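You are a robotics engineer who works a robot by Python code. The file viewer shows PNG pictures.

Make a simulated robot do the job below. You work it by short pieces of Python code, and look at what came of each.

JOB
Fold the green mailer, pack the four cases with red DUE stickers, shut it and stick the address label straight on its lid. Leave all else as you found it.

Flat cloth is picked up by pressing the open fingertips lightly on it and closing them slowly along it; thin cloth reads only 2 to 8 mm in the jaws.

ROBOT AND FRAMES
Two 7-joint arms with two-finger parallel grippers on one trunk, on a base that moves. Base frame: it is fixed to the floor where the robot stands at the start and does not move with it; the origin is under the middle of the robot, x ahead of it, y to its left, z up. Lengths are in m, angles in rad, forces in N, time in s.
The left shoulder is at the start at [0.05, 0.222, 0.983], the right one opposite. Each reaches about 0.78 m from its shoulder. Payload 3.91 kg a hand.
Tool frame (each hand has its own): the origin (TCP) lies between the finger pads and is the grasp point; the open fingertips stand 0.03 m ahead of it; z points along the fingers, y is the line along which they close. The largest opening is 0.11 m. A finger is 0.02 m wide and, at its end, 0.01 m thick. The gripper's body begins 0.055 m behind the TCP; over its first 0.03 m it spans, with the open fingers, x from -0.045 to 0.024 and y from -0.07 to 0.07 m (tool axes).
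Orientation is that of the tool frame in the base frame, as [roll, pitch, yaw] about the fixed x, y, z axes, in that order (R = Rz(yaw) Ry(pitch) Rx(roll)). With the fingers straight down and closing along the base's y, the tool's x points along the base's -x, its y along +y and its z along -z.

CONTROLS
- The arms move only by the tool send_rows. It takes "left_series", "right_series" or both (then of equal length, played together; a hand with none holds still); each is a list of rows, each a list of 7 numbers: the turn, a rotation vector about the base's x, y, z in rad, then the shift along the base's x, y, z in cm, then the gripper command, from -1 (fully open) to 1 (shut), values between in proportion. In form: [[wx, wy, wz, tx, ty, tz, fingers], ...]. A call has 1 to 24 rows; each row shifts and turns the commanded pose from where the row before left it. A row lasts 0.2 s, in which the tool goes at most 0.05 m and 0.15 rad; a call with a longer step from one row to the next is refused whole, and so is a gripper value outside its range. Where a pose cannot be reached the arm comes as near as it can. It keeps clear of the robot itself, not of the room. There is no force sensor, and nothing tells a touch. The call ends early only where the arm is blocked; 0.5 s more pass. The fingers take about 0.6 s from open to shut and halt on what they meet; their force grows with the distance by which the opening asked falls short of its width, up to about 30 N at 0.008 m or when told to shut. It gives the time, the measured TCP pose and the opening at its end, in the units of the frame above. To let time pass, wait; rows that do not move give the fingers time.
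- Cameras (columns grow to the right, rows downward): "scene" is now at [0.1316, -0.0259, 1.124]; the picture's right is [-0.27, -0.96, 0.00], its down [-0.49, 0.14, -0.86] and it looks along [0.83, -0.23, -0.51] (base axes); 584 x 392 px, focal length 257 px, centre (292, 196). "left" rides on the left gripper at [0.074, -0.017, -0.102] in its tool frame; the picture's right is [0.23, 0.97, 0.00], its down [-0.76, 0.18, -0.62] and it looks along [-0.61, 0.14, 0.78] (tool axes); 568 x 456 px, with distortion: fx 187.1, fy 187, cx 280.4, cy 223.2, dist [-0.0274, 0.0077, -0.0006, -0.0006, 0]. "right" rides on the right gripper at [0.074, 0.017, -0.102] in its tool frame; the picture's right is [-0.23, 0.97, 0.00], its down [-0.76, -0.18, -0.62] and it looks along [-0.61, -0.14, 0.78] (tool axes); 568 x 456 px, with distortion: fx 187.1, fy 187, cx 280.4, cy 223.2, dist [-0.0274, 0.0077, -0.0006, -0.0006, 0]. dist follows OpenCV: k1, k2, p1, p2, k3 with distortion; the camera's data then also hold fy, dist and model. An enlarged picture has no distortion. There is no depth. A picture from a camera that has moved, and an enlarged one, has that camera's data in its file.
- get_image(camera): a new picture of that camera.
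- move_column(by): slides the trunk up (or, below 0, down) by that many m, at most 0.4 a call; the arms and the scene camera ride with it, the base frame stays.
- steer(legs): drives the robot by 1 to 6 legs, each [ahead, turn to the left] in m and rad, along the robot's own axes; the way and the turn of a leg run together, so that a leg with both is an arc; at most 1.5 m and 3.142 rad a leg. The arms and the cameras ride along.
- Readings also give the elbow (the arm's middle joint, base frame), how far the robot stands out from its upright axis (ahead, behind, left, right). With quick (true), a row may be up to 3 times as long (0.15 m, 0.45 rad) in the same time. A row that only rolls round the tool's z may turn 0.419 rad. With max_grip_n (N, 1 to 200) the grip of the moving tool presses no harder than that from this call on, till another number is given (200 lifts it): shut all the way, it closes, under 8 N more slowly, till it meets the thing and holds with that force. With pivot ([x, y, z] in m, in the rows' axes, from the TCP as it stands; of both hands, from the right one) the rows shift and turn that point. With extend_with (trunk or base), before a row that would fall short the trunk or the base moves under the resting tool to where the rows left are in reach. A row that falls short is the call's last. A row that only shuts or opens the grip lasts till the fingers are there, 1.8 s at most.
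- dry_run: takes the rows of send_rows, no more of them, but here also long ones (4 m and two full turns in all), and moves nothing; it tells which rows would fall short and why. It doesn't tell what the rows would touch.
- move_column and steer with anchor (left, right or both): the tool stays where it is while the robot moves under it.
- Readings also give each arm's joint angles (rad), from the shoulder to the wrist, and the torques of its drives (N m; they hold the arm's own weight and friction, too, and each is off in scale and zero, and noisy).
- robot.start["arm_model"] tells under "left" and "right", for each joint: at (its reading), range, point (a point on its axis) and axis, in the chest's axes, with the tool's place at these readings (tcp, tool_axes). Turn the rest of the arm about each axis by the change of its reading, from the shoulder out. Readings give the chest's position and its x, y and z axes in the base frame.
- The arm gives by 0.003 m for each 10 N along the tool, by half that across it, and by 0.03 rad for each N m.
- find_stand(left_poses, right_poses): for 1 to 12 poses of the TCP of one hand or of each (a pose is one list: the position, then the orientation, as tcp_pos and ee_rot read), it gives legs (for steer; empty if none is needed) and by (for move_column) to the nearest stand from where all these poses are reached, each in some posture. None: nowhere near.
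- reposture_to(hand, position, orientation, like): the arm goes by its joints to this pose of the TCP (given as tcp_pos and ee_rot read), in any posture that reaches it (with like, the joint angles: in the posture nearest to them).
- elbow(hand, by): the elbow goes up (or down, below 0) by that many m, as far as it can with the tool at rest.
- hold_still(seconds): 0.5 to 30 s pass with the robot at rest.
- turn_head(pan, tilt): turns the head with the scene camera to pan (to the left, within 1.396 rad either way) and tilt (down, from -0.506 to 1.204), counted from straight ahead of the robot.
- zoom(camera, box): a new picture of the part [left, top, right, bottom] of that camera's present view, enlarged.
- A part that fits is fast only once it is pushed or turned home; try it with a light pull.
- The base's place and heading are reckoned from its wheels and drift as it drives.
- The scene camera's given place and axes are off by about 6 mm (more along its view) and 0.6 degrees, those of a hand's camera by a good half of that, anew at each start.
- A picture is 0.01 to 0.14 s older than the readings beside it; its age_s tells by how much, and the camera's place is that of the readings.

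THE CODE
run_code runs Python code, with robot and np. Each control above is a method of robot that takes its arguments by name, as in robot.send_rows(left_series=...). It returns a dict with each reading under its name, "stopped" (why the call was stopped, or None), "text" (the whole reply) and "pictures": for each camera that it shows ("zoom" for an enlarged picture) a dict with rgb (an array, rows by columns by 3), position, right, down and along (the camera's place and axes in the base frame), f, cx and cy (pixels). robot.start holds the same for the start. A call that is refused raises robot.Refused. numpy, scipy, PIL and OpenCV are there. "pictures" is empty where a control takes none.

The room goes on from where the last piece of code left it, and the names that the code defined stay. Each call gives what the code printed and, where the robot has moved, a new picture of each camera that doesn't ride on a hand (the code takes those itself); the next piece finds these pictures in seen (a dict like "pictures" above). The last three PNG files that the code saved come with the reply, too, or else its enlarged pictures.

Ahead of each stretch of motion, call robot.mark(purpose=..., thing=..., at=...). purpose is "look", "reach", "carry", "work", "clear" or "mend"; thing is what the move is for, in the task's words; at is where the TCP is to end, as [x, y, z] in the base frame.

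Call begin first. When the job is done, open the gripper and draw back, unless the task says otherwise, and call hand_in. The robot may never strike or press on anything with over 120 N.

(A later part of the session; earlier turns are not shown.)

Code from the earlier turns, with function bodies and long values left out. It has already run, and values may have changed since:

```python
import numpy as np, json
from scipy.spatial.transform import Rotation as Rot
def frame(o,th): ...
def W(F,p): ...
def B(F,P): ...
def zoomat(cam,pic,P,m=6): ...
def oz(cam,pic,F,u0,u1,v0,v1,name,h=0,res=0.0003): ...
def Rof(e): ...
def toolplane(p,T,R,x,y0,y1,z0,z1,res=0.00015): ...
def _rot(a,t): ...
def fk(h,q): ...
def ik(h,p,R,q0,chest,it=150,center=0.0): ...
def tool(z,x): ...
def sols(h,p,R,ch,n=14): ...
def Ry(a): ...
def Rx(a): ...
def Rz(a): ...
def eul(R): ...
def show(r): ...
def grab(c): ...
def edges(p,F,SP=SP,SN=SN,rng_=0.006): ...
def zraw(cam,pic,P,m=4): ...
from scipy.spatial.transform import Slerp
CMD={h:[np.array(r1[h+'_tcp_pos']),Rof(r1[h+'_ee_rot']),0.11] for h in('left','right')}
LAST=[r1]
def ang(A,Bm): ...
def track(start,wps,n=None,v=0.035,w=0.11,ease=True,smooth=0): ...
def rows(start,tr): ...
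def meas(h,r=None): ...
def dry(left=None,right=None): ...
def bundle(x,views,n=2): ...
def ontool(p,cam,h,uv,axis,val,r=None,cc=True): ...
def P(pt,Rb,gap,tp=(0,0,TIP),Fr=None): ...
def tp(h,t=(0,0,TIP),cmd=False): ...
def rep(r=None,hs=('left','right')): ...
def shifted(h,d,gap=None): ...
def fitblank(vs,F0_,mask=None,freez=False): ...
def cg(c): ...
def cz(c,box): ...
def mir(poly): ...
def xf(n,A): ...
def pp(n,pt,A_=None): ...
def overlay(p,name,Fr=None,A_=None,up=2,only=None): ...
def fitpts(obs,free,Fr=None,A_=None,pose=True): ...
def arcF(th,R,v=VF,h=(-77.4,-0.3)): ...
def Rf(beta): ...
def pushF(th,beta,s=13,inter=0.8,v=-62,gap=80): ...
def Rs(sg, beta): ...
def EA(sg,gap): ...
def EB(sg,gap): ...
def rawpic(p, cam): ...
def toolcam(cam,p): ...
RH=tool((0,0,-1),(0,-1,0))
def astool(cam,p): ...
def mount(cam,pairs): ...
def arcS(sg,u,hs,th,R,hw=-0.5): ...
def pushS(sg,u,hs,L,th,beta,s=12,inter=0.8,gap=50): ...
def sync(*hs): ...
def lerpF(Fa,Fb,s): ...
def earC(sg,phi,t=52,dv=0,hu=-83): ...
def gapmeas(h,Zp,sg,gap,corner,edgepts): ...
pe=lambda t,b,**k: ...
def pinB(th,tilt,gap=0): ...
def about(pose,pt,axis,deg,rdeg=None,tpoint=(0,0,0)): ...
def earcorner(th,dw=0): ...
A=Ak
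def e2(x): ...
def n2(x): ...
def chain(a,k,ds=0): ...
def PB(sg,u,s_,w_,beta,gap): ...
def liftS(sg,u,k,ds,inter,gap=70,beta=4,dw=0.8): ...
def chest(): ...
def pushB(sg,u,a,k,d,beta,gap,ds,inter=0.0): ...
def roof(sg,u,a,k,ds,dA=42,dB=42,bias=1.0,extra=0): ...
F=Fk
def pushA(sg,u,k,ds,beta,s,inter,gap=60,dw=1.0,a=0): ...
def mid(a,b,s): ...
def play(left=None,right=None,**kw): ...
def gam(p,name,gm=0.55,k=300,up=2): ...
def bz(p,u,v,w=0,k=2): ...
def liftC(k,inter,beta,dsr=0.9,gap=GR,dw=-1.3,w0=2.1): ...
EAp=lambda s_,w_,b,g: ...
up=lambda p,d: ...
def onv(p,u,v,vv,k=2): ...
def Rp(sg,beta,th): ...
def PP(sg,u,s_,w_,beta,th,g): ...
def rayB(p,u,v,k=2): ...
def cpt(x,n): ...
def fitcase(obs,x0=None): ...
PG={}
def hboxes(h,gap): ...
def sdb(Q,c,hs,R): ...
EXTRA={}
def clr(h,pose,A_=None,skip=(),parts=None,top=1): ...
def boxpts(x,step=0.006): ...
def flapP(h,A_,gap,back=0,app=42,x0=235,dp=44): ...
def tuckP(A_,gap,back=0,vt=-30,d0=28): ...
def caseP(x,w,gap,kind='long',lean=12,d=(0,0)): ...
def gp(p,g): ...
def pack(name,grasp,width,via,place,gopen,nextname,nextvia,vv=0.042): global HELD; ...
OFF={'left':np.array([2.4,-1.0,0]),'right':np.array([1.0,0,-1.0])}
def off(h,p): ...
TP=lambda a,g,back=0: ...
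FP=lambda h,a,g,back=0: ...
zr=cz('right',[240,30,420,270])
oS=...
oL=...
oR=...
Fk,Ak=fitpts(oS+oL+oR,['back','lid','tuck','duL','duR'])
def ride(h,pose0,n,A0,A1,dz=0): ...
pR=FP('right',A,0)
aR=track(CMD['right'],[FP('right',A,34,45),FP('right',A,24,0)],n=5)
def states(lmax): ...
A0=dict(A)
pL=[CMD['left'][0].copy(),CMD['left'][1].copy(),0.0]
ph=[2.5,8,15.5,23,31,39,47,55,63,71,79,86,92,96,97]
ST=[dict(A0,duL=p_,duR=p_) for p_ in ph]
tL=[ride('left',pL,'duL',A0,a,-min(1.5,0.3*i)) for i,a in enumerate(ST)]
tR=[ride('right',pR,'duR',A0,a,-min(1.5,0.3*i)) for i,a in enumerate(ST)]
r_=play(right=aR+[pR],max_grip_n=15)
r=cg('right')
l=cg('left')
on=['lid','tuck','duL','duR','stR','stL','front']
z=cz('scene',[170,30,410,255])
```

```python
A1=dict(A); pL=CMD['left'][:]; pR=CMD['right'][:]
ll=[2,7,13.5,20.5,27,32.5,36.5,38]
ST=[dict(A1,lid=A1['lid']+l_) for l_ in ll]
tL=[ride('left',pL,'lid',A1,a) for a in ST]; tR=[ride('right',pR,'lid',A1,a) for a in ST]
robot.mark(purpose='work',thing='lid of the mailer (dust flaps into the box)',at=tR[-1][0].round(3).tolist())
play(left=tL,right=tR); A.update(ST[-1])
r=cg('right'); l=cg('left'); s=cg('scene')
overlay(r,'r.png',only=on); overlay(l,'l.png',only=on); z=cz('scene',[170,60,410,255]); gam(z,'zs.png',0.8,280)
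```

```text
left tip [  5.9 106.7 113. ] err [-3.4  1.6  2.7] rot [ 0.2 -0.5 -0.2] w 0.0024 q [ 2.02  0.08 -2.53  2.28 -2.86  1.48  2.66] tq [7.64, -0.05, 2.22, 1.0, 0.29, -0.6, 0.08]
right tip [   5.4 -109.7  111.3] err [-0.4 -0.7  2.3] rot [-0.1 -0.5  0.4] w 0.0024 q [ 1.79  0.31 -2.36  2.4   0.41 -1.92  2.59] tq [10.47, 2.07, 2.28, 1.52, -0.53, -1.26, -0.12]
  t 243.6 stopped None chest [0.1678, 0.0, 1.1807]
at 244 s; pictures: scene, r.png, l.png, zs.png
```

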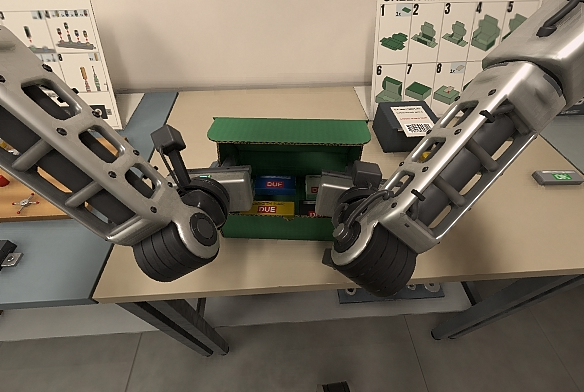

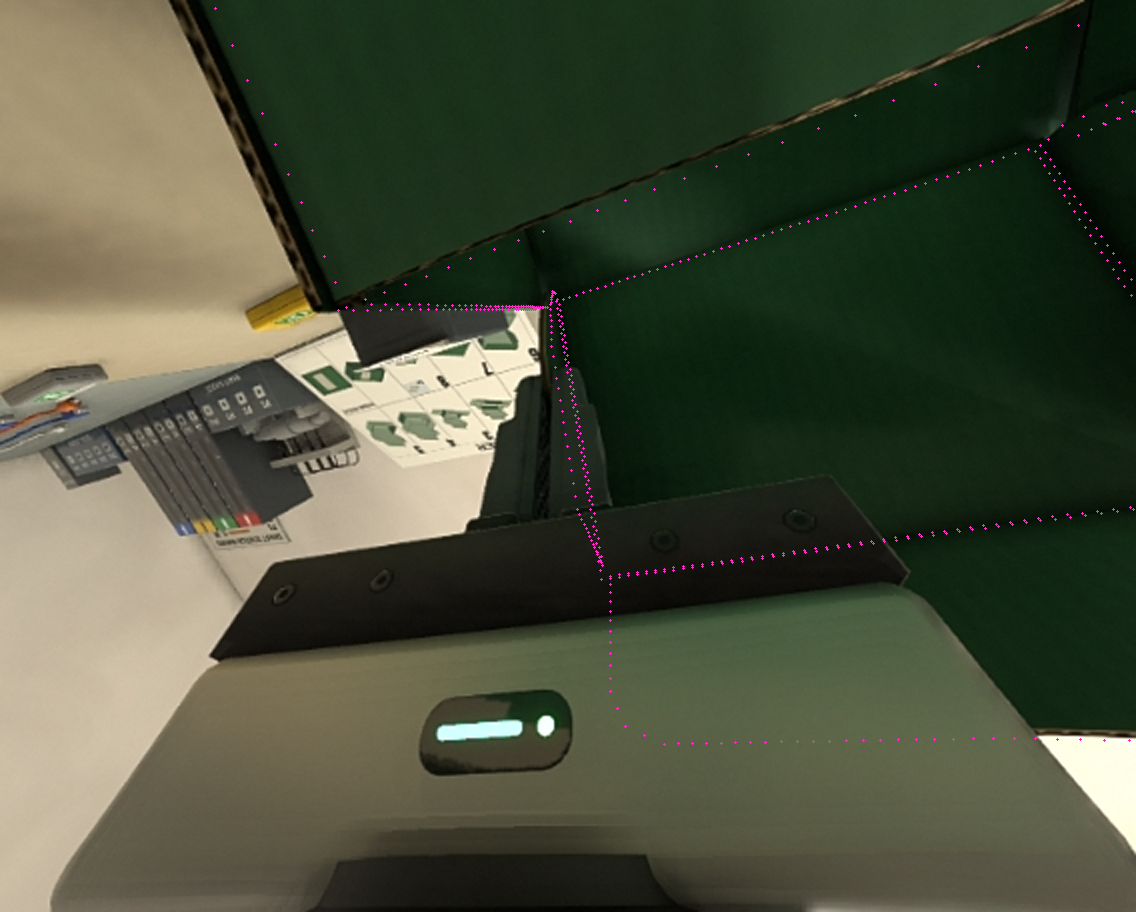

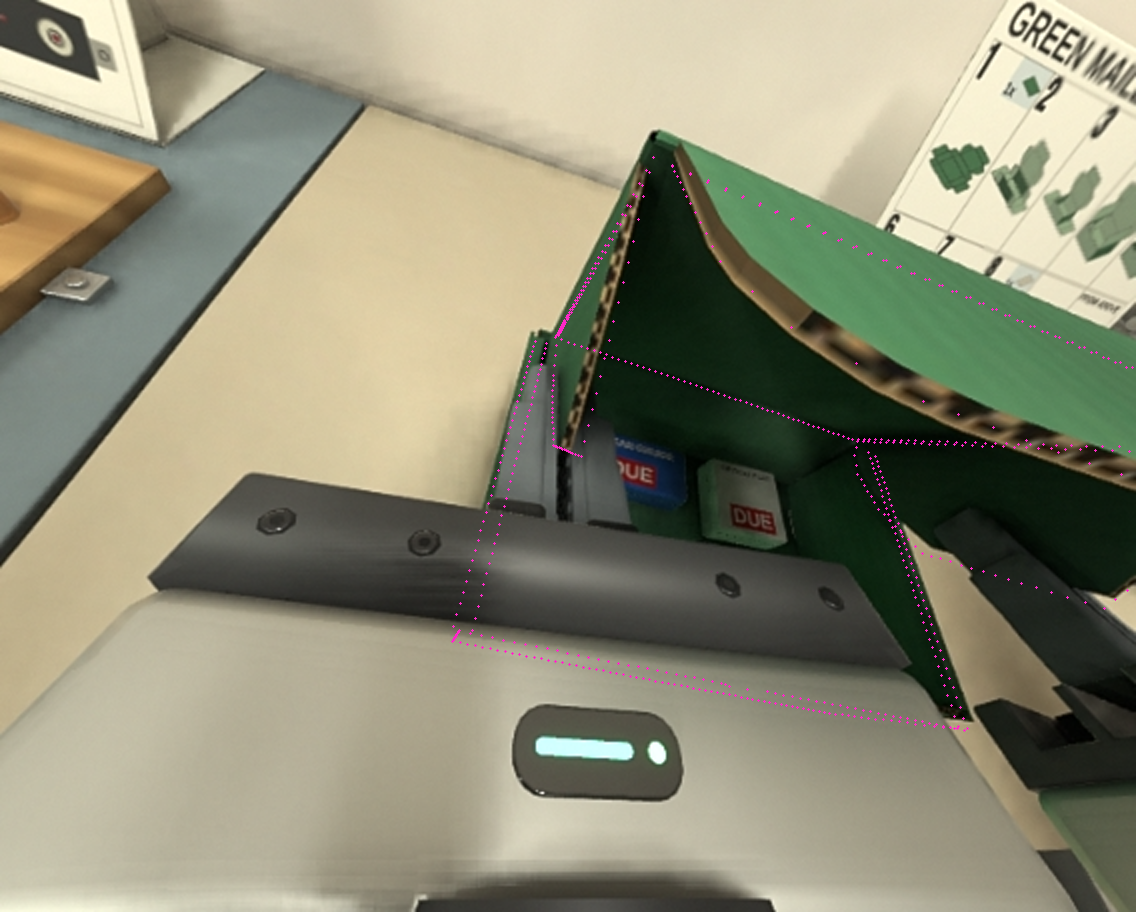

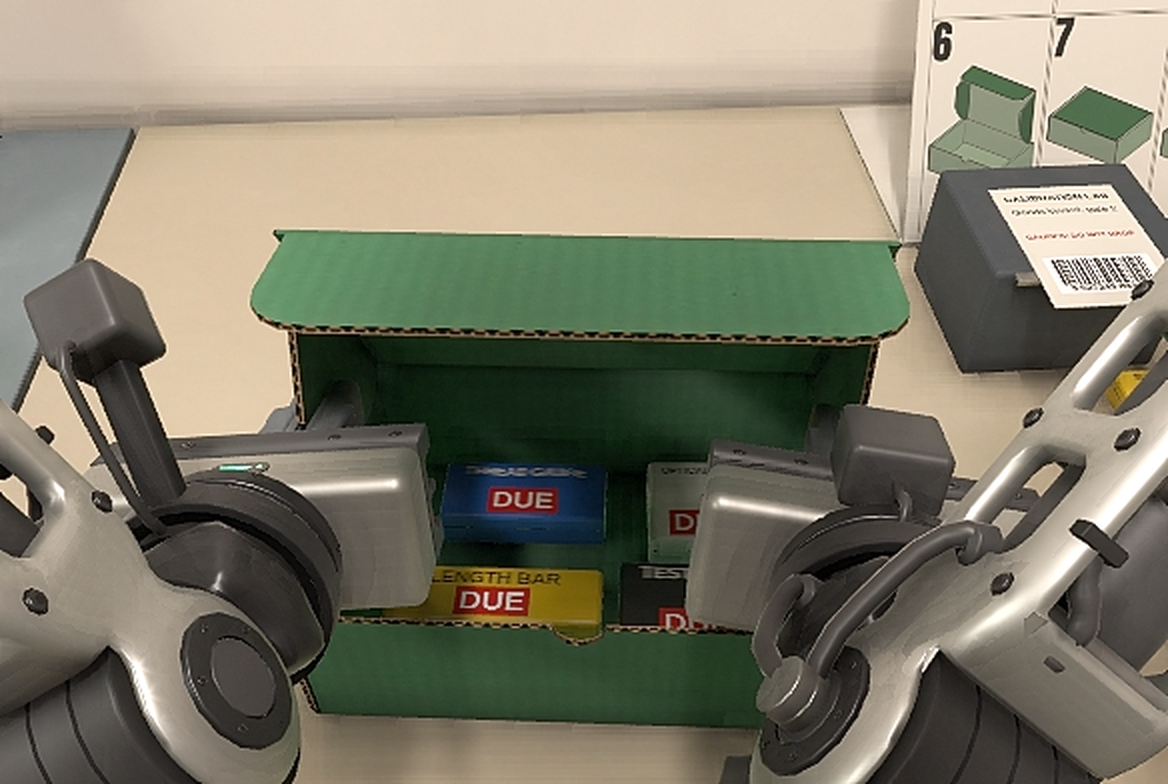

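```python
def back_(p,d,gap,dv=0): return [p[0]-p[1][:,2]*d/1000+F['R'][:,1]*dv/1000,p[1],gap/1000]
def sl(Ra,Rb,t): return Slerp([0,1],Rot.from_matrix([Ra,Rb]))(t).as_matrix()
Rb_=lambda p: F['R'].T@p[1]
A2=dict(A,duL=89,duR=89)
c28,s28=np.cos(np.radians(28)),np.sin(np.radians(28))
def toolR(z_,x_): z_=np.array(z_,float); x_=np.array(x_,float); return np.stack([x_,np.cross(z_,x_),z_],1)
RHOLD=toolR((0,-s28,-c28),(0,c28,-s28))
oL_=back_(CMD['left'],0,28,3); oR_=back_(CMD['right'],0,28,-3)
R0=Rb_(CMD['left']); R1=Rb_(CMD['right'])
hov=P((0,131,88),RHOLD,80)
wL=[back_(CMD['left'],52,28,5),P((-58,150,135),sl(R0,RHOLD,0.22),40),P((-35,160,118),sl(R0,RHOLD,0.65),65),hov]
def tuckB(A_,lean,gap=50,dB=42,vt=20,lift=0):
    "front finger's pad edge on the tuck flap's outer face"
    q=pp('tuck',(304+dB,vt,-2.6-lift),A_); return off('right',P(q,Ry(-lean)@RH,gap,(0,gap/2,26)))
hovR=tuckB(A2,0,lift=22)
wR=[back_(CMD['right'],55,28,-5),P((-72,-150,150),sl(R1,RH,0.15),34),P((-65,-160,215),sl(R1,RH,0.5),42),P((-35,-80,250),sl(R1,RH,0.85),50),hovR]
TL=track(oL_,wL,n=19,smooth=1); TR=track(oR_,wR,n=19,smooth=1)
print([clr('left',p,A2)[0] for p in TL]); print([clr('right',p,A2)[0] for p in TR])
dry(left=[oL_]+TL+[P((0,127,64),RHOLD,80)],right=[oR_]+TR)
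print((F['R'].T@hovR[1]).round(2), B(F,hovR[0]+hovR[1]@np.array([0,.025,.026]))*1000)
```

```text
[(7.1, 'f-', 'duL'), (11.1, 'f-', 'duL'), (6.1, 'f+', 'duL'), (5.3, 'f+', 'duL'), (8.8, 'f+', 'duL'), (12.1, 'f+', 'duL'), (9.7, 'palm', 'tuck'), (2.2, 'palm', 'tuck'), (-3.2, 'palm', 'tuck'), (-8.4, 'palm', 'tuck'), (-8.0, 'palm', 'tuck'), (-4.5, 'palm', 'tuck'), (-1.3, 'palm', 'tuck'), (2.4, 'palm', 'tuck'), (2.2, 'palm', 'lid'), (6.5, 'palm', 'duL'), (11.4, 'f+', 'duL'), (10.1, 'f+', 'duL'), (9.0, 'f+', 'duL')]
[(11.1, 'f-', 'duR'), (9.4, 'f+', 'duR'), (16.0, 'f+', 'duR'), (29.6, 'f+', 'duR'), (40.5, 'f+', 'duR'), (44.8, 'f+', 'tuck'), (38.6, 'f+', 'tuck'), (34.1, 'f+', 'tuck'), (32.8, 'f+', 'tuck'), (31.6, 'f+', 'tuck'), (25.6, 'f+', 'tuck'), (19.1, 'f+', 'tuck'), (19.3, 'f+', 'tuck'), (22.1, 'f+', 'tuck'), (25.6, 'f+', 'tuck'), (26.9, 'f+', 'tuck'), (23.8, 'f+', 'tuck'), (21.3, 'f+', 'tuck'), (19.6, 'f+', 'tuck')]
right hand would fall short: row 3, 4, 5, 6, 7, 8, 9, 10, 11, 12 (row 3: joint 4, 6 at its end (1 is at the shoulder); short by 0.006 m and 0.0 rad; another posture of the arm reaches the last pose; with extend_with the robot looks for a place from which the rows are in reach)
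[[ 0. -1.  0.]
 [-1.  0.  0.]
 [ 0.  0. -1.]] [-33.4564  16.6    229.3251]
at 244 s; pictures: scene
```

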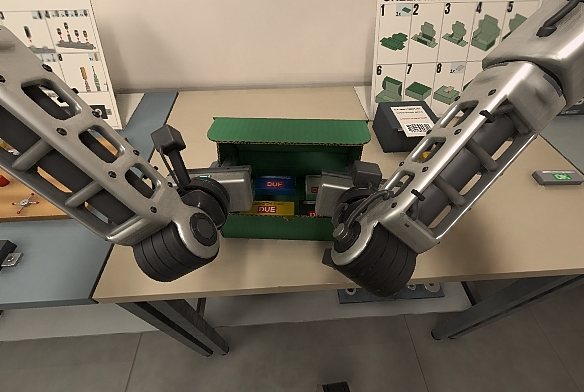

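```python
tR0=tp('right',cmd=True); tL0=tp('left',cmd=True); print(tR0,tL0)
wR=[P(tR0+[-29,-4,-13],sl(R1,Ry(12)@R1,0.5),28),P((-30,-165,104),Ry(12)@sl(R1,RH,0.12),34),P((-42,-180,185),sl(R1,RH,0.55),42),P((-38,-110,252),sl(R1,RH,0.85),50),hovR]
wL=[P(tL0+[-36,4,-6],sl(R0,Ry(12)@R0,0.4),28),P((-38,170,108),sl(R0,RHOLD,0.15),40),P((-28,176,106),sl(R0,RHOLD,0.62),62),hov]
TL=track(oL_,wL,n=21,smooth=0); TR=track(oR_,wR,n=21,smooth=0)
print([clr('left',p,A2)[0] for p in TL]); print([clr('right',p,A2)[0] for p in TR])
dry(left=[oL_]+TL+[P((0,127,64),RHOLD,80)],right=[oR_]+TR)
```

```text
[   5.7 -109.2  108.8] [  9.2 105.2 110. ]
[(8.2, 'f-', 'duL'), (9.1, 'f+', 'duL'), (3.6, 'f+', 'duL'), (22.8, 'F+', 'duL'), (20.1, 'palm', 'tuck'), (12.6, 'palm', 'tuck'), (11.2, 'palm', 'tuck'), (8.8, 'palm', 'tuck'), (4.8, 'palm', 'tuck'), (-0.5, 'palm', 'tuck'), (-6.0, 'palm', 'tuck'), (-4.5, 'palm', 'tuck'), (0.6, 'palm', 'tuck'), (2.1, 'palm', 'tuck'), (0.6, 'palm', 'lid'), (5.5, 'palm', 'duL'), (9.4, 'palm', 'duL'), (12.5, 'palm', 'duL'), (13.4, 'f+', 'duL'), (10.5, 'f+', 'duL'), (9.0, 'f+', 'duL')]
[(11.6, 'f+', 'duR'), (6.4, 'f+', 'duR'), (4.9, 'f+', 'duR'), (19.6, 'f+', 'duR'), (20.2, 'palm', 'tuck'), (19.6, 'palm', 'tuck'), (25.1, 'palm', 'tuck'), (30.4, 'f+', 'duR'), (37.5, 'f+', 'duR'), (46.5, 'f+', 'duR'), (52.3, 'f+', 'tuck'), (40.7, 'f+', 'tuck'), (27.8, 'f+', 'tuck'), (18.4, 'f+', 'tuck'), (20.0, 'f+', 'tuck'), (30.6, 'f+', 'tuck'), (32.2, 'f+', 'tuck'), (26.2, 'f+', 'tuck'), (22.9, 'f+', 'tuck'), (20.6, 'f+', 'tuck'), (19.6, 'f+', 'tuck')]
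right hand would fall short: row 4, 5, 6, 7, 8, 9, 10, 11, 12, 13 (row 4: joint 4 at its end (1 is at the shoulder); short by 0.017 m and 0.087 rad; another posture of the arm reaches the last pose; with extend_with the robot looks for a place from which the rows are in reach)
at 244 s; pictures: scene
```

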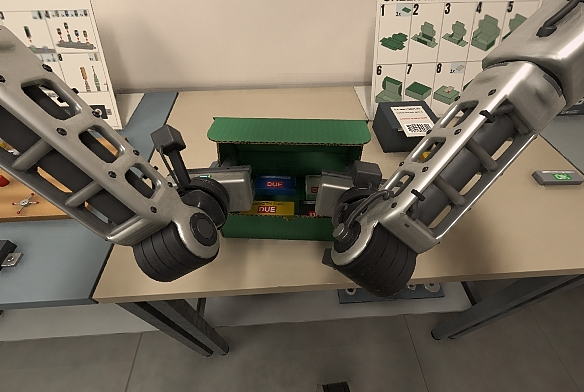

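```python
am=robot.start['arm_model']
def wdist_q(h,q4):
    q=np.array(LAST[0][h+'_joint angles']); q[3]=q4; _,_,_,Pj=fk(h,q); return np.linalg.norm(Pj[5]-Pj[1])
print([round(wdist_q('right',a),3) for a in(2.3,2.4,2.45,2.51)])
def shoulder(h):
    c,hd=chest(); return B(F,c+Rz(np.degrees(hd))@np.array([0.05,0.2222 if h=='left' else -0.2222,0]))*1000
def cloud(A_,skip=(),step=2):
    return np.vstack([pp(n,PG[n][::step],A_) for n in PG if n not in skip and n[:2] not in('fe','be') and n!='floor']+[B(F,v[::3])*1000 for v in EXTRA.values()])
def cl2(h,T,R,gap,pts):
    Q=(pts-T)@R; Q=Q[(np.abs(Q[:,0]-25)<110)&(np.abs(Q[:,1])<100)&(Q[:,2]<60)]
    hb=hboxes(h,gap); m=min([40]+[float((T+R@np.array(c))[2]-np.abs((R@Rb)[2])@np.array(hs)+2.6) for c,hs,Rb in hb.values()])
    return m if len(Q)==0 else min(m,min(float(sdb(Q,*b).min())-1.3 for b in hb.values()))
def optpath(h,start,wps,A_,dmin,margin=9,iters=900,seed=0,skip=()):
    pts=cloud(A_,skip,3); sh=shoulder(h); rng=np.random.default_rng(seed); n=len(wps)-1
    def mk(x): return [[w[0]+F['R']@x[6*i:6*i+3]/1000,F['R']@Rot.from_rotvec(np.radians(x[6*i+3:6*i+6])*0.5).as_matrix()@F['R'].T@w[1],w[2]] for i,w in enumerate(wps[:-1])]+[wps[-1]]
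    def cost(x):
        w=mk(x); ps=[start]+w
        L=sum(np.hypot(np.linalg.norm(b[0]-a[0])*1000,ang(a[1],b[1])*250) for a,b in zip(ps,ps[1:])); pen=0
        for p in track(start,w,n=26,ease=False):
            T=B(F,p[0])*1000; R=F['R'].T@p[1]
            pen+=max(0,margin-cl2(h,T,R,p[2]*1000,pts))**2*3+max(0,dmin-np.linalg.norm(T-190*R[:,2]-sh))**2*0.7
        return L+pen,pen
    x=np.zeros(6*n); best,pb=cost(x); sg=10
    for it in range(iters):
        y=x+rng.normal(size=6*n)*sg*(rng.random(6*n)<0.3); c,pn=cost(y)
        if c<best: x,best,pb=y,c,pn; sg=min(14,sg*1.25)
        else: sg=max(2,sg*0.97)
    print(h,'cost',round(best),'pen',round(pb,1)); return mk(x)
import time; t0=time.time()
dm=wdist_q('right',2.41)*1000
wR2=optpath('right',oR_,wR,A2,dm); wL2=optpath('left',oL_,wL,A2,dm); print(time.time()-t0)
TL=track(oL_,wL2,n=21,smooth=0); TR=track(oR_,wR2,n=21,smooth=0)
print([clr('left',p,A2)[0][0] for p in TL]); print([clr('right',p,A2)[0][0] for p in TR])
for w in wR2+wL2: print((B(F,w[0]+w[1][:,2]*0.026)*1000).round(0),(F['R'].T@w[1][:,2]).round(2))
dry(left=[oL_]+TL+[P((0,127,64),RHOLD,80)],right=[oR_]+TR)
```

```text
[np.float64(0.276), np.float64(0.25), np.float64(0.236), np.float64(0.22)]
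right cost 751 pen 5.1
left cost 562 pen 0.1
65.48256301879883
[10.9, 5.5, 10.1, 9.6, 10.8, 13.9, 20.0, 25.2, 22.3, 16.7, 9.6, 8.5, 10.3, 12.6, 13.5, 13.8, 16.5, 17.8, 15.1, 11.2, 9.0]
[9.4, 8.5, 9.1, 12.7, 11.0, 10.9, 9.0, 13.1, 15.0, 11.2, 9.7, 11.3, 11.7, 24.3, 29.0, 20.2, 12.4, 10.5, 13.2, 17.4, 19.6]
[ -27. -113.  103.] [ 0.75 -0.26 -0.6 ]
[ -54. -165.   96.] [ 0.48 -0.34 -0.81]
[ -41. -187.  142.] [ 0.37 -0.22 -0.9 ]
[ -51. -129.  227.] [ 0.18 -0.12 -0.98]
[ -8.  17. 229.] [ 0.  0. -1.]
[-32. 122.  91.] [ 0.88  0.06 -0.47]
[-31. 175.  79.] [ 0.65 -0.   -0.76]
[-21. 177.  75.] [ 0.3  -0.22 -0.93]
[ -0. 131.  88.] [-0.   -0.47 -0.88]
every row is in reach
at 244 s; pictures: scene
```

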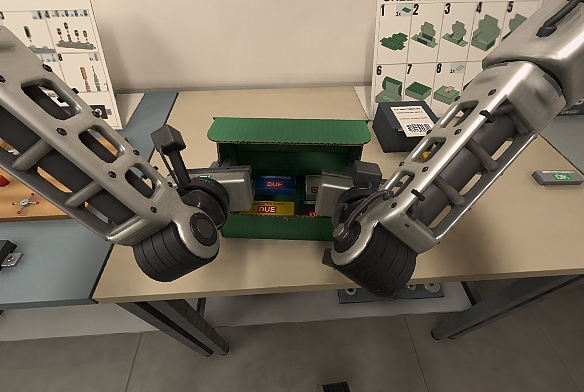

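```python
robot.mark(purpose='clear',thing='dust flaps of the lid',at=oR_[0].round(3).tolist())
play(left=[gp(mid(CMD['left'],oL_,0.5),14),oL_],right=[gp(mid(CMD['right'],oR_,0.5),14),oR_],max_grip_n=200)
r=cg('right'); l=cg('left'); s=cg('scene')
overlay(r,'r.png',A_=A2,only=on); overlay(l,'l.png',A_=A2,only=on); z=cz('scene',[170,60,410,255]); overlay(z,'zs.png',A_=A2,only=on)
```

```text
left tip [  5.7 110.3 110.3] err [-3.5  2.3  0.2] rot [-0.  -0.1 -0.3] w 0.0281 q [ 2.02  0.08 -2.54  2.27 -2.87  1.46  2.67] tq [10.63, 1.08, 2.94, -0.54, -0.5, 0.78, 0.0]
right tip [   5.5 -112.2  110.9] err [-0.2  0.1  2.1] rot [-0.2  0.1 -0.3] w 0.0274 q [ 1.79  0.32 -2.36  2.4   0.42 -1.92  2.59] tq [9.67, 1.36, 2.07, 1.6, -0.71, -0.75, -0.08]
  t 245.2 stopped None chest [0.1686, 0.0005, 1.1826]
at 245 s; pictures: scene, r.png, l.png, zs.png
```

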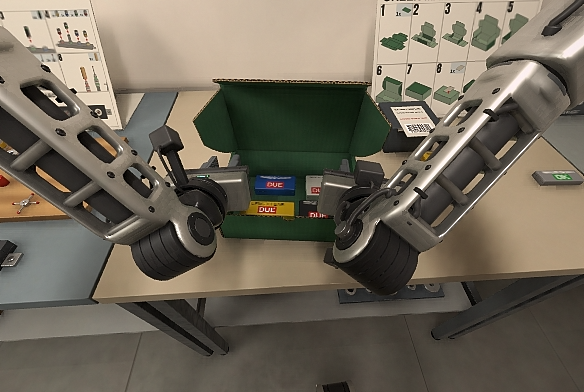

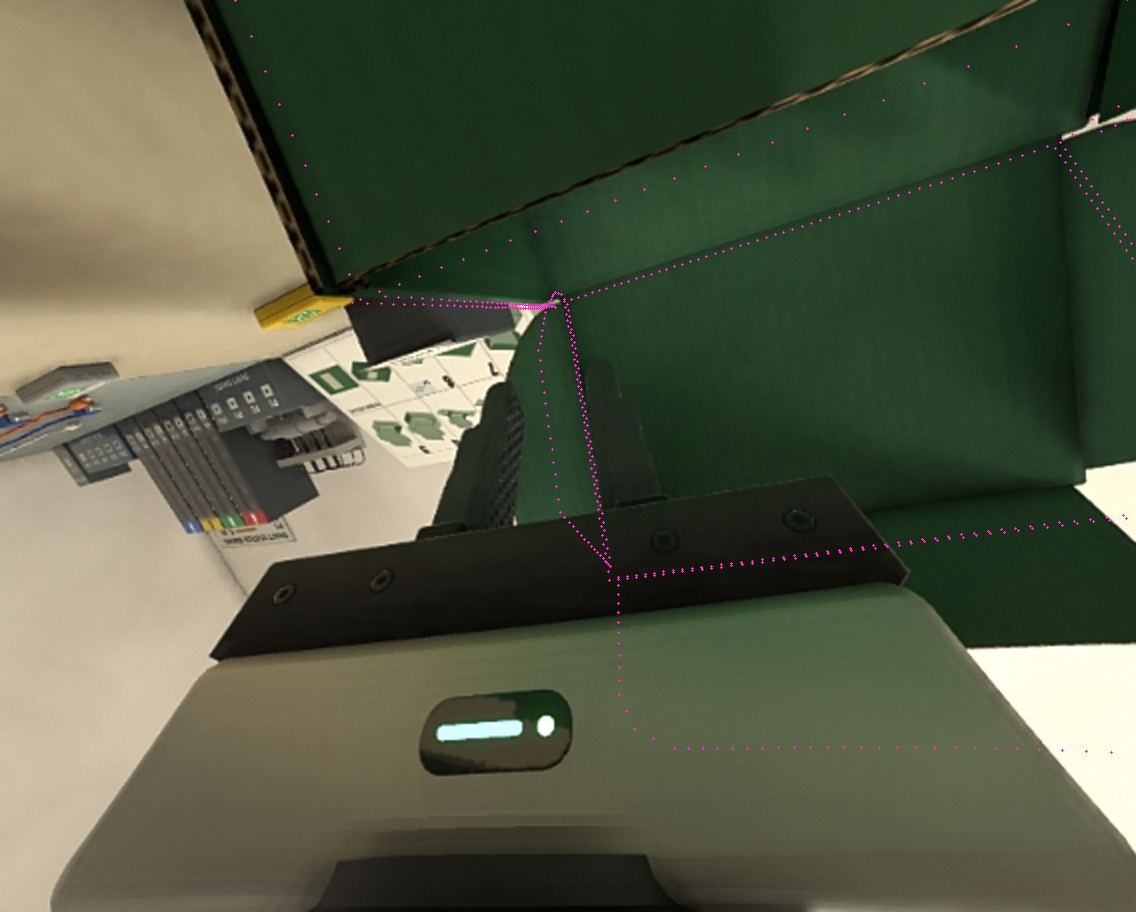

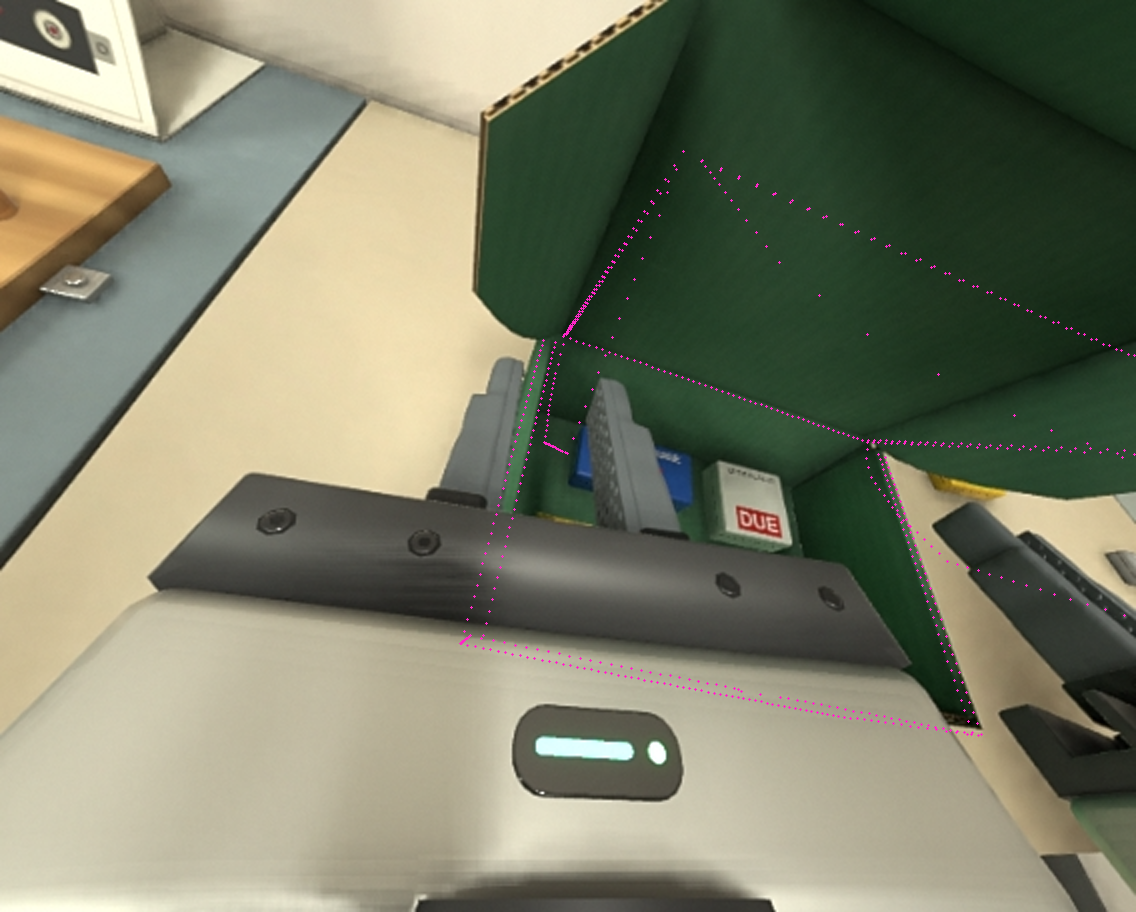

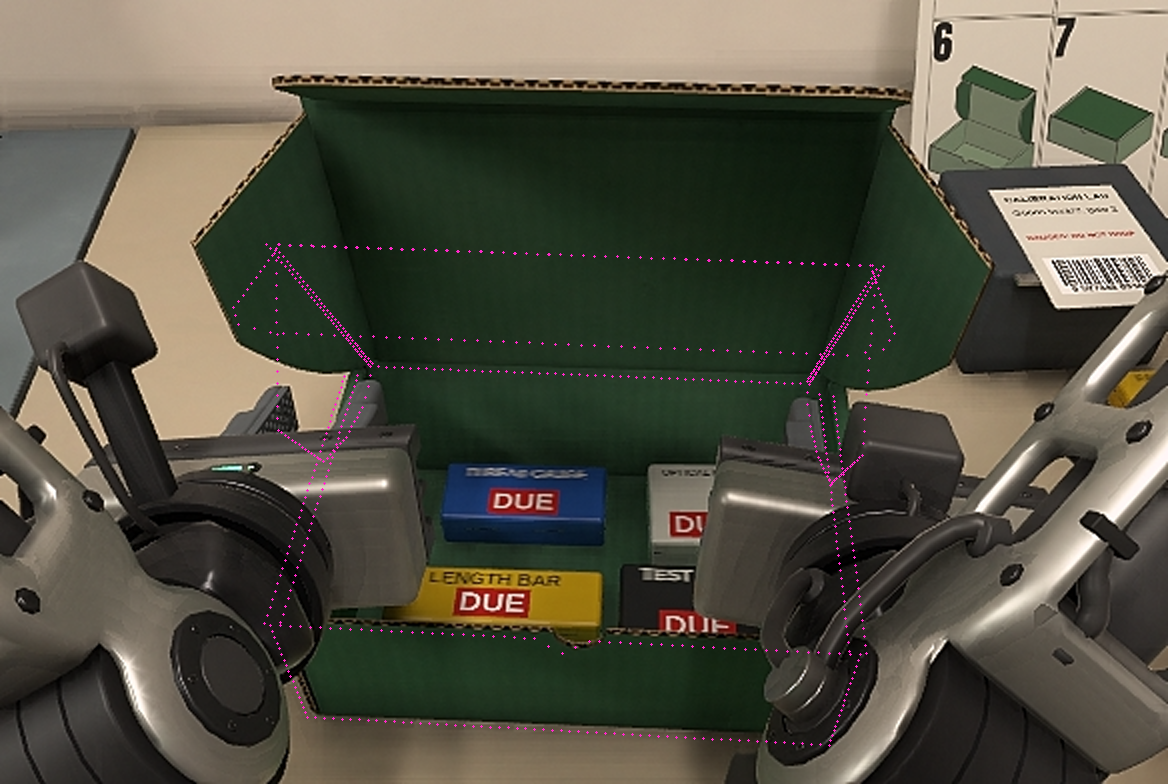

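```python
oS=[(z,'lid',(304,111.4,0),(301,106)),(z,'lid',(304,-111.4,0),(893,116)),(z,'duL',(276,175.3,-1.3),(194,243)),(z,'duR',(276,-175.3,-1.3),(992,265)),(z,'duL',(216,175.3,-1.3),(237,340)),(z,'duR',(216,-175.3,-1.3),(953,362)),
(z,'tuck',(371,90,-1.3),(296,79)),(z,'tuck',(371,-90,-1.3),(886,92)),(z,'soL',(-80.5,122.6,-1.3),(317,711))]
oL=[(l,'duL',(276,175.3,-1.3),(484,116)),(l,'duL',(216,175.3,-1.3),(476,289)),(l,'duR',(216,-175.3,-1.3),(1066,498)),(l,'soR',(-80.5,-196.1,-1.3),(980,724))]
oR=[(r,'soR',(-80.5,-196.1,-1.3),(319,291)),(r,'lid',(304,111.4,0),(1084,482)),(r,'lid',(151.7,111.4,0),(1062,140))]
A3=dict(A,lid=11,duL=42,duR=42,tuck=46)
Fk,Ak=fitpts(oS+oL+oR,['lid','tuck','duL','duR'],A_=A3)
for o in(oS,oL,oR): fitpts(o,[],Fr=Fk,A_=Ak)
overlay(z,'zs.png',Fr=Fk,A_=Ak,only=on+['floor'])
```

```text
pose [ 2.7 -4.6  1.2] {'lid': np.float64(16.2), 'tuck': np.float64(45.4), 'duL': np.float64(44.9), 'duR': np.float64(47.0)} res [ -1.   3.  -7.   4. -13.   1.   5.   1.  -7.   7.  -3.   6.   7.   0.
 -17.  -2.  -3.  11.   6.  -3.   2.   5.   4.  -2.  14.   9.  14.  29.
  -5.   4. -10.   7.]
pose [ 2.1 -1.3 -0.3] {} res [  4.  -0.  -3.   2.  -7.  -3.   8.  -1.  -2.   3.   0.   4.  13.  -3.
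 -14.  -5.   0.   6.]
pose [1.6 1.4 0.2] {} res [ 0. -7. -1.  2. -1. -6. 10.  4.]
pose [-8.2  8.4 -4.2] {} res [ 0.  1.  6.  3. -4.  4.]
at 245 s; pictures: zs.png
```

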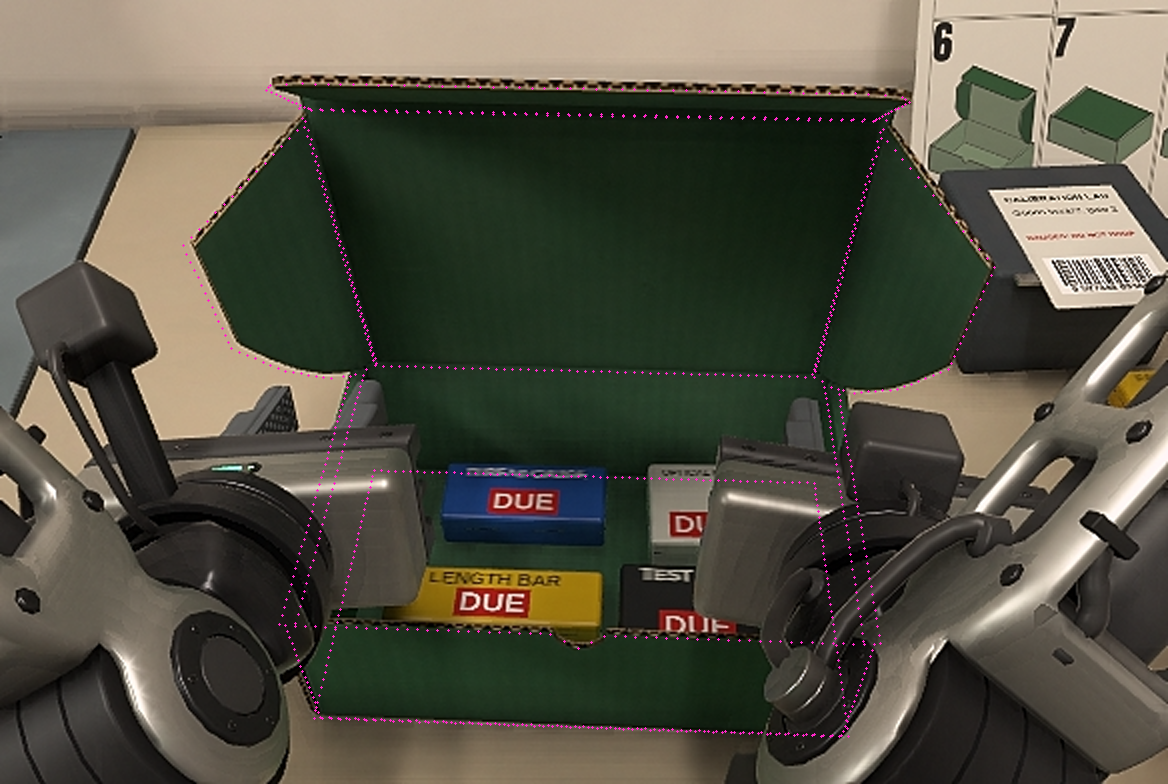

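```python
Fk,Ak=fitpts(oS+oL+oR[1:],['lid','tuck','duL','duR'],A_=A3)
F.update(Fk); A.update(Ak); A3=dict(A)
OFF['left']=np.array([2.5,0,0]); OFF['right']=np.array([0,-2.0,-1])
RPUSH=Rx(35)@RH
def pushF(A_,clear=0,x0=250,dp=42,Rb=None):
    "closed right fingertips against the right dust flap's outer face"
    Rb=RPUSH if Rb is None else Rb; R,t=xf('duR',A_); n=-R[:,2]; c=R@np.array([x0,-(111.4+dp),-2.6])+t
    cs=np.array([(sx*10,sy*y,z_) for sx in(-1,1) for sy in(-1,1) for y,z_ in((6,26),(8.8,24.8),(10,22))]); h=cs@Rb.T@n
    wgt=np.exp(-(h-h.min())/1.5); m=(cs*wgt[:,None]).sum(0)/wgt.sum()
    T=c-Rb@m; T=T+n*(clear-((T+cs@Rb.T-c)@n).min())
    return off('right',[W(F,T/1000),F['R']@Rb,0.0])
preP=pushF(A3,14); preL=FP('left',A3,34,48)
R0=Rb_(CMD['left']); R1=Rb_(CMD['right'])
wR=[P((5,-150,112),sl(R1,RPUSH,0.2),20),P((25,-195,135),sl(R1,RPUSH,0.55),8),P((62,-185,160),sl(R1,RPUSH,0.9),0),preP]
wL=[P((0,135,130),sl(R0,Rb_(preL),0.3),30),P((5,165,165),sl(R0,Rb_(preL),0.7),32),preL]
wR2=optpath('right',CMD['right'],wR,A3,dm,margin=11,iters=600); wL2=optpath('left',CMD['left'],wL,A3,dm,margin=12,iters=400)
TL=track(CMD['left'],wL2,n=17); TR=track(CMD['right'],wR2,n=17)
print([clr('left',p,A3)[0][0] for p in TL]); print([clr('right',p,A3)[0][0] for p in TR])
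for w in wR2+wL2: print((B(F,w[0]+w[1][:,2]*0.026)*1000).round(0),(F['R'].T@w[1][:,2]).round(2))
dry(left=TL+[FP('left',A3,0)],right=TR)
for a in [dict(A3,lid=l_,duL=f,duR=f) for l_,f in((16,46),(8,60),(6,80),(6,98),(20,98),(38,98))]: print(clr('right',pushF(a),a,parts=('palm','F+','F-','cam','wrist'),top=2),clr('right',pushF(a),a,parts=('f+','f-'),top=3),(B(F,pushF(a)[0]+pushF(a)[1][:,2]*.026)*1000).round(0))
```

```text
pose [ 4.8 -4.9  1.7] {'lid': np.float64(16.8), 'tuck': np.float64(44.9), 'duL': np.float64(44.1), 'duR': np.float64(47.4)} res [ -1.   4.  -7.   3. -13.   2.   3.  -0.  -7.   6.  -4.   4.   8.   1.
 -17.  -3.  -0.   9.   4.  -1.   1.   4.  -1.  -6.  12.   2.  -4.   4.
 -13.   8.]
right cost 513 pen 5.8
left cost 263 pen 0.1
[26.5, 24.2, 21.3, 18.9, 17.1, 15.1, 13.4, 12.3, 11.9, 12.2, 13.9, 12.3, 11.8, 12.6, 14.3, 15.2, 14.0]
[21.9, 14.1, 9.2, 10.4, 10.4, 11.6, 13.6, 16.4, 19.7, 23.7, 22.5, 13.9, 10.5, 13.4, 15.9, 14.7, 13.9]
[  31. -151.   89.] [ 0.94  0.12 -0.31]
[  33. -183.   92.] [ 0.49  0.58 -0.65]
[  54. -170.  139.] [ 0.12  0.58 -0.8 ]
[  57. -161.  156.] [ 0.    0.57 -0.82]
[  1. 133. 130.] [ 0.87 -0.15 -0.47]
[  3. 159. 151.] [ 0.73 -0.32 -0.6 ]
[ 16. 165. 175.] [ 0.55 -0.42 -0.72]
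left hand would fall short: row 2, 3, 4, 5, 6, 7, 8, 9, 10, 11 (row 2: joint 3, 5 at its end (1 is at the shoulder); short by 0.007 m and 0.052 rad; another posture of the arm reaches the last pose; with extend_with the robot looks for a place from which the rows are in reach)
[(11.1, 'F+', 'duR'), (21.1, 'F-', 'duR')] [(-0.1, 'f+', 'duR'), (7.2, 'f-', 'duR'), (32.1, 'f-', 'lid')] [  50. -151.  154.]
[(12.6, 'F+', 'duR'), (20.0, 'F-', 'duR')] [(0.5, 'f+', 'duR'), (5.7, 'f-', 'duR'), (28.1, 'f-', 'lid')] [  56. -143.  160.]
[(16.3, 'F+', 'duR'), (18.9, 'F-', 'duR')] [(1.7, 'f+', 'duR'), (3.5, 'f-', 'duR'), (26.5, 'f-', 'lid')] [  51. -130.  162.]
[(16.7, 'F-', 'duR'), (18.6, 'palm', 'tuck')] [(1.7, 'f-', 'duR'), (3.1, 'f+', 'duR'), (35.4, 'f-', 'lid')] [  40. -117.  162.]
[(15.9, 'F-', 'duR'), (18.0, 'F+', 'duR')] [(1.8, 'f-', 'duR'), (3.4, 'f+', 'duR'), (33.1, 'f-', 'lid')] [  18. -117.  149.]
[(15.2, 'F-', 'duR'), (17.2, 'F+', 'duR')] [(2.3, 'f-', 'duR'), (3.2, 'f+', 'duR'), (28.0, 'f-', 'lid')] [  -5. -117.  124.]
at 245 s; pictures: scene
```

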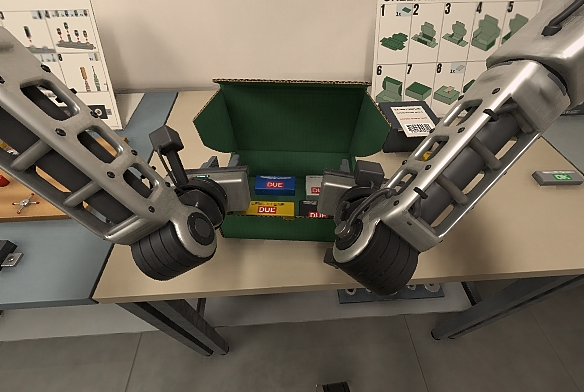

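```python
R0b=Ry(18)@R0
wL2=[P((2,116,118),R0b,30),P((-2,150,150),sl(R0b,Rb_(preL),0.6),32),preL]
TL=track(CMD['left'],wL2,n=17,smooth=1)
print([clr('left',p,A3)[0][0] for p in TL])
dry(left=TL+[FP('left',A3,0)],right=TR)
```

```text
[27.8, 28.0, 27.8, 27.6, 26.2, 22.5, 18.7, 15.6, 13.5, 12.7, 12.2, 10.6, 7.8, 7.7, 10.9, 14.5, 14.0]
every row is in reach
at 245 s; pictures: scene
```

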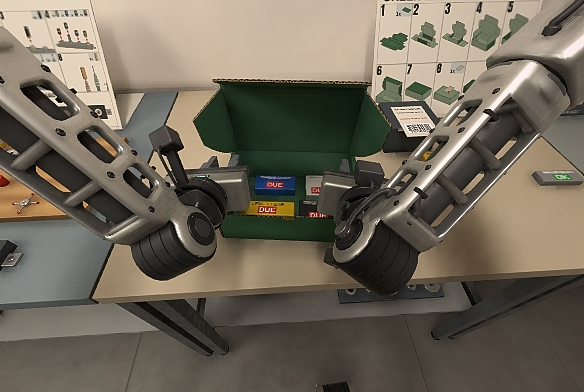

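```python
wL2[1]=P((-6,152,150),sl(R0b,Rb_(preL),0.6),32); TL=track(CMD['left'],wL2,n=17,smooth=1)
robot.mark(purpose='mend',thing='dust flaps of the lid (take them again)',at=preL[0].round(3).tolist())
play(left=TL,right=TR)
r=cg('right'); l=cg('left'); s=cg('scene')
overlay(r,'r.png',only=on+['soR']); overlay(l,'l.png',only=on+['soL']); z=cz('scene',[170,60,410,255]); gam(z,'zs.png',0.8,280)
```

```text
left tip [ 13.9 167.4 176.2] err [-2.3  2.   1. ] rot [-0.2  0.2 -0.1] w 0.0331 q [ 2.08  0.95 -2.12  2.09 -1.65  0.59  0.2 ] tq [9.47, -2.05, 6.04, -1.2, -0.22, -0.69, -0.05]
right tip [  58.4 -159.7  156.2] err [1.3 1.  0.7] rot [ 0.   0.1 -0. ] w 0.0 q [ 2.    1.06 -2.09  1.68  2.29 -1.04 -1.03] tq [9.55, -1.64, 4.18, -1.66, 0.42, 0.08, -0.1]
  t 249.1 stopped None chest [0.1687, 0.0006, 1.1831]
at 249 s; pictures: scene, r.png, l.png, zs.png
```

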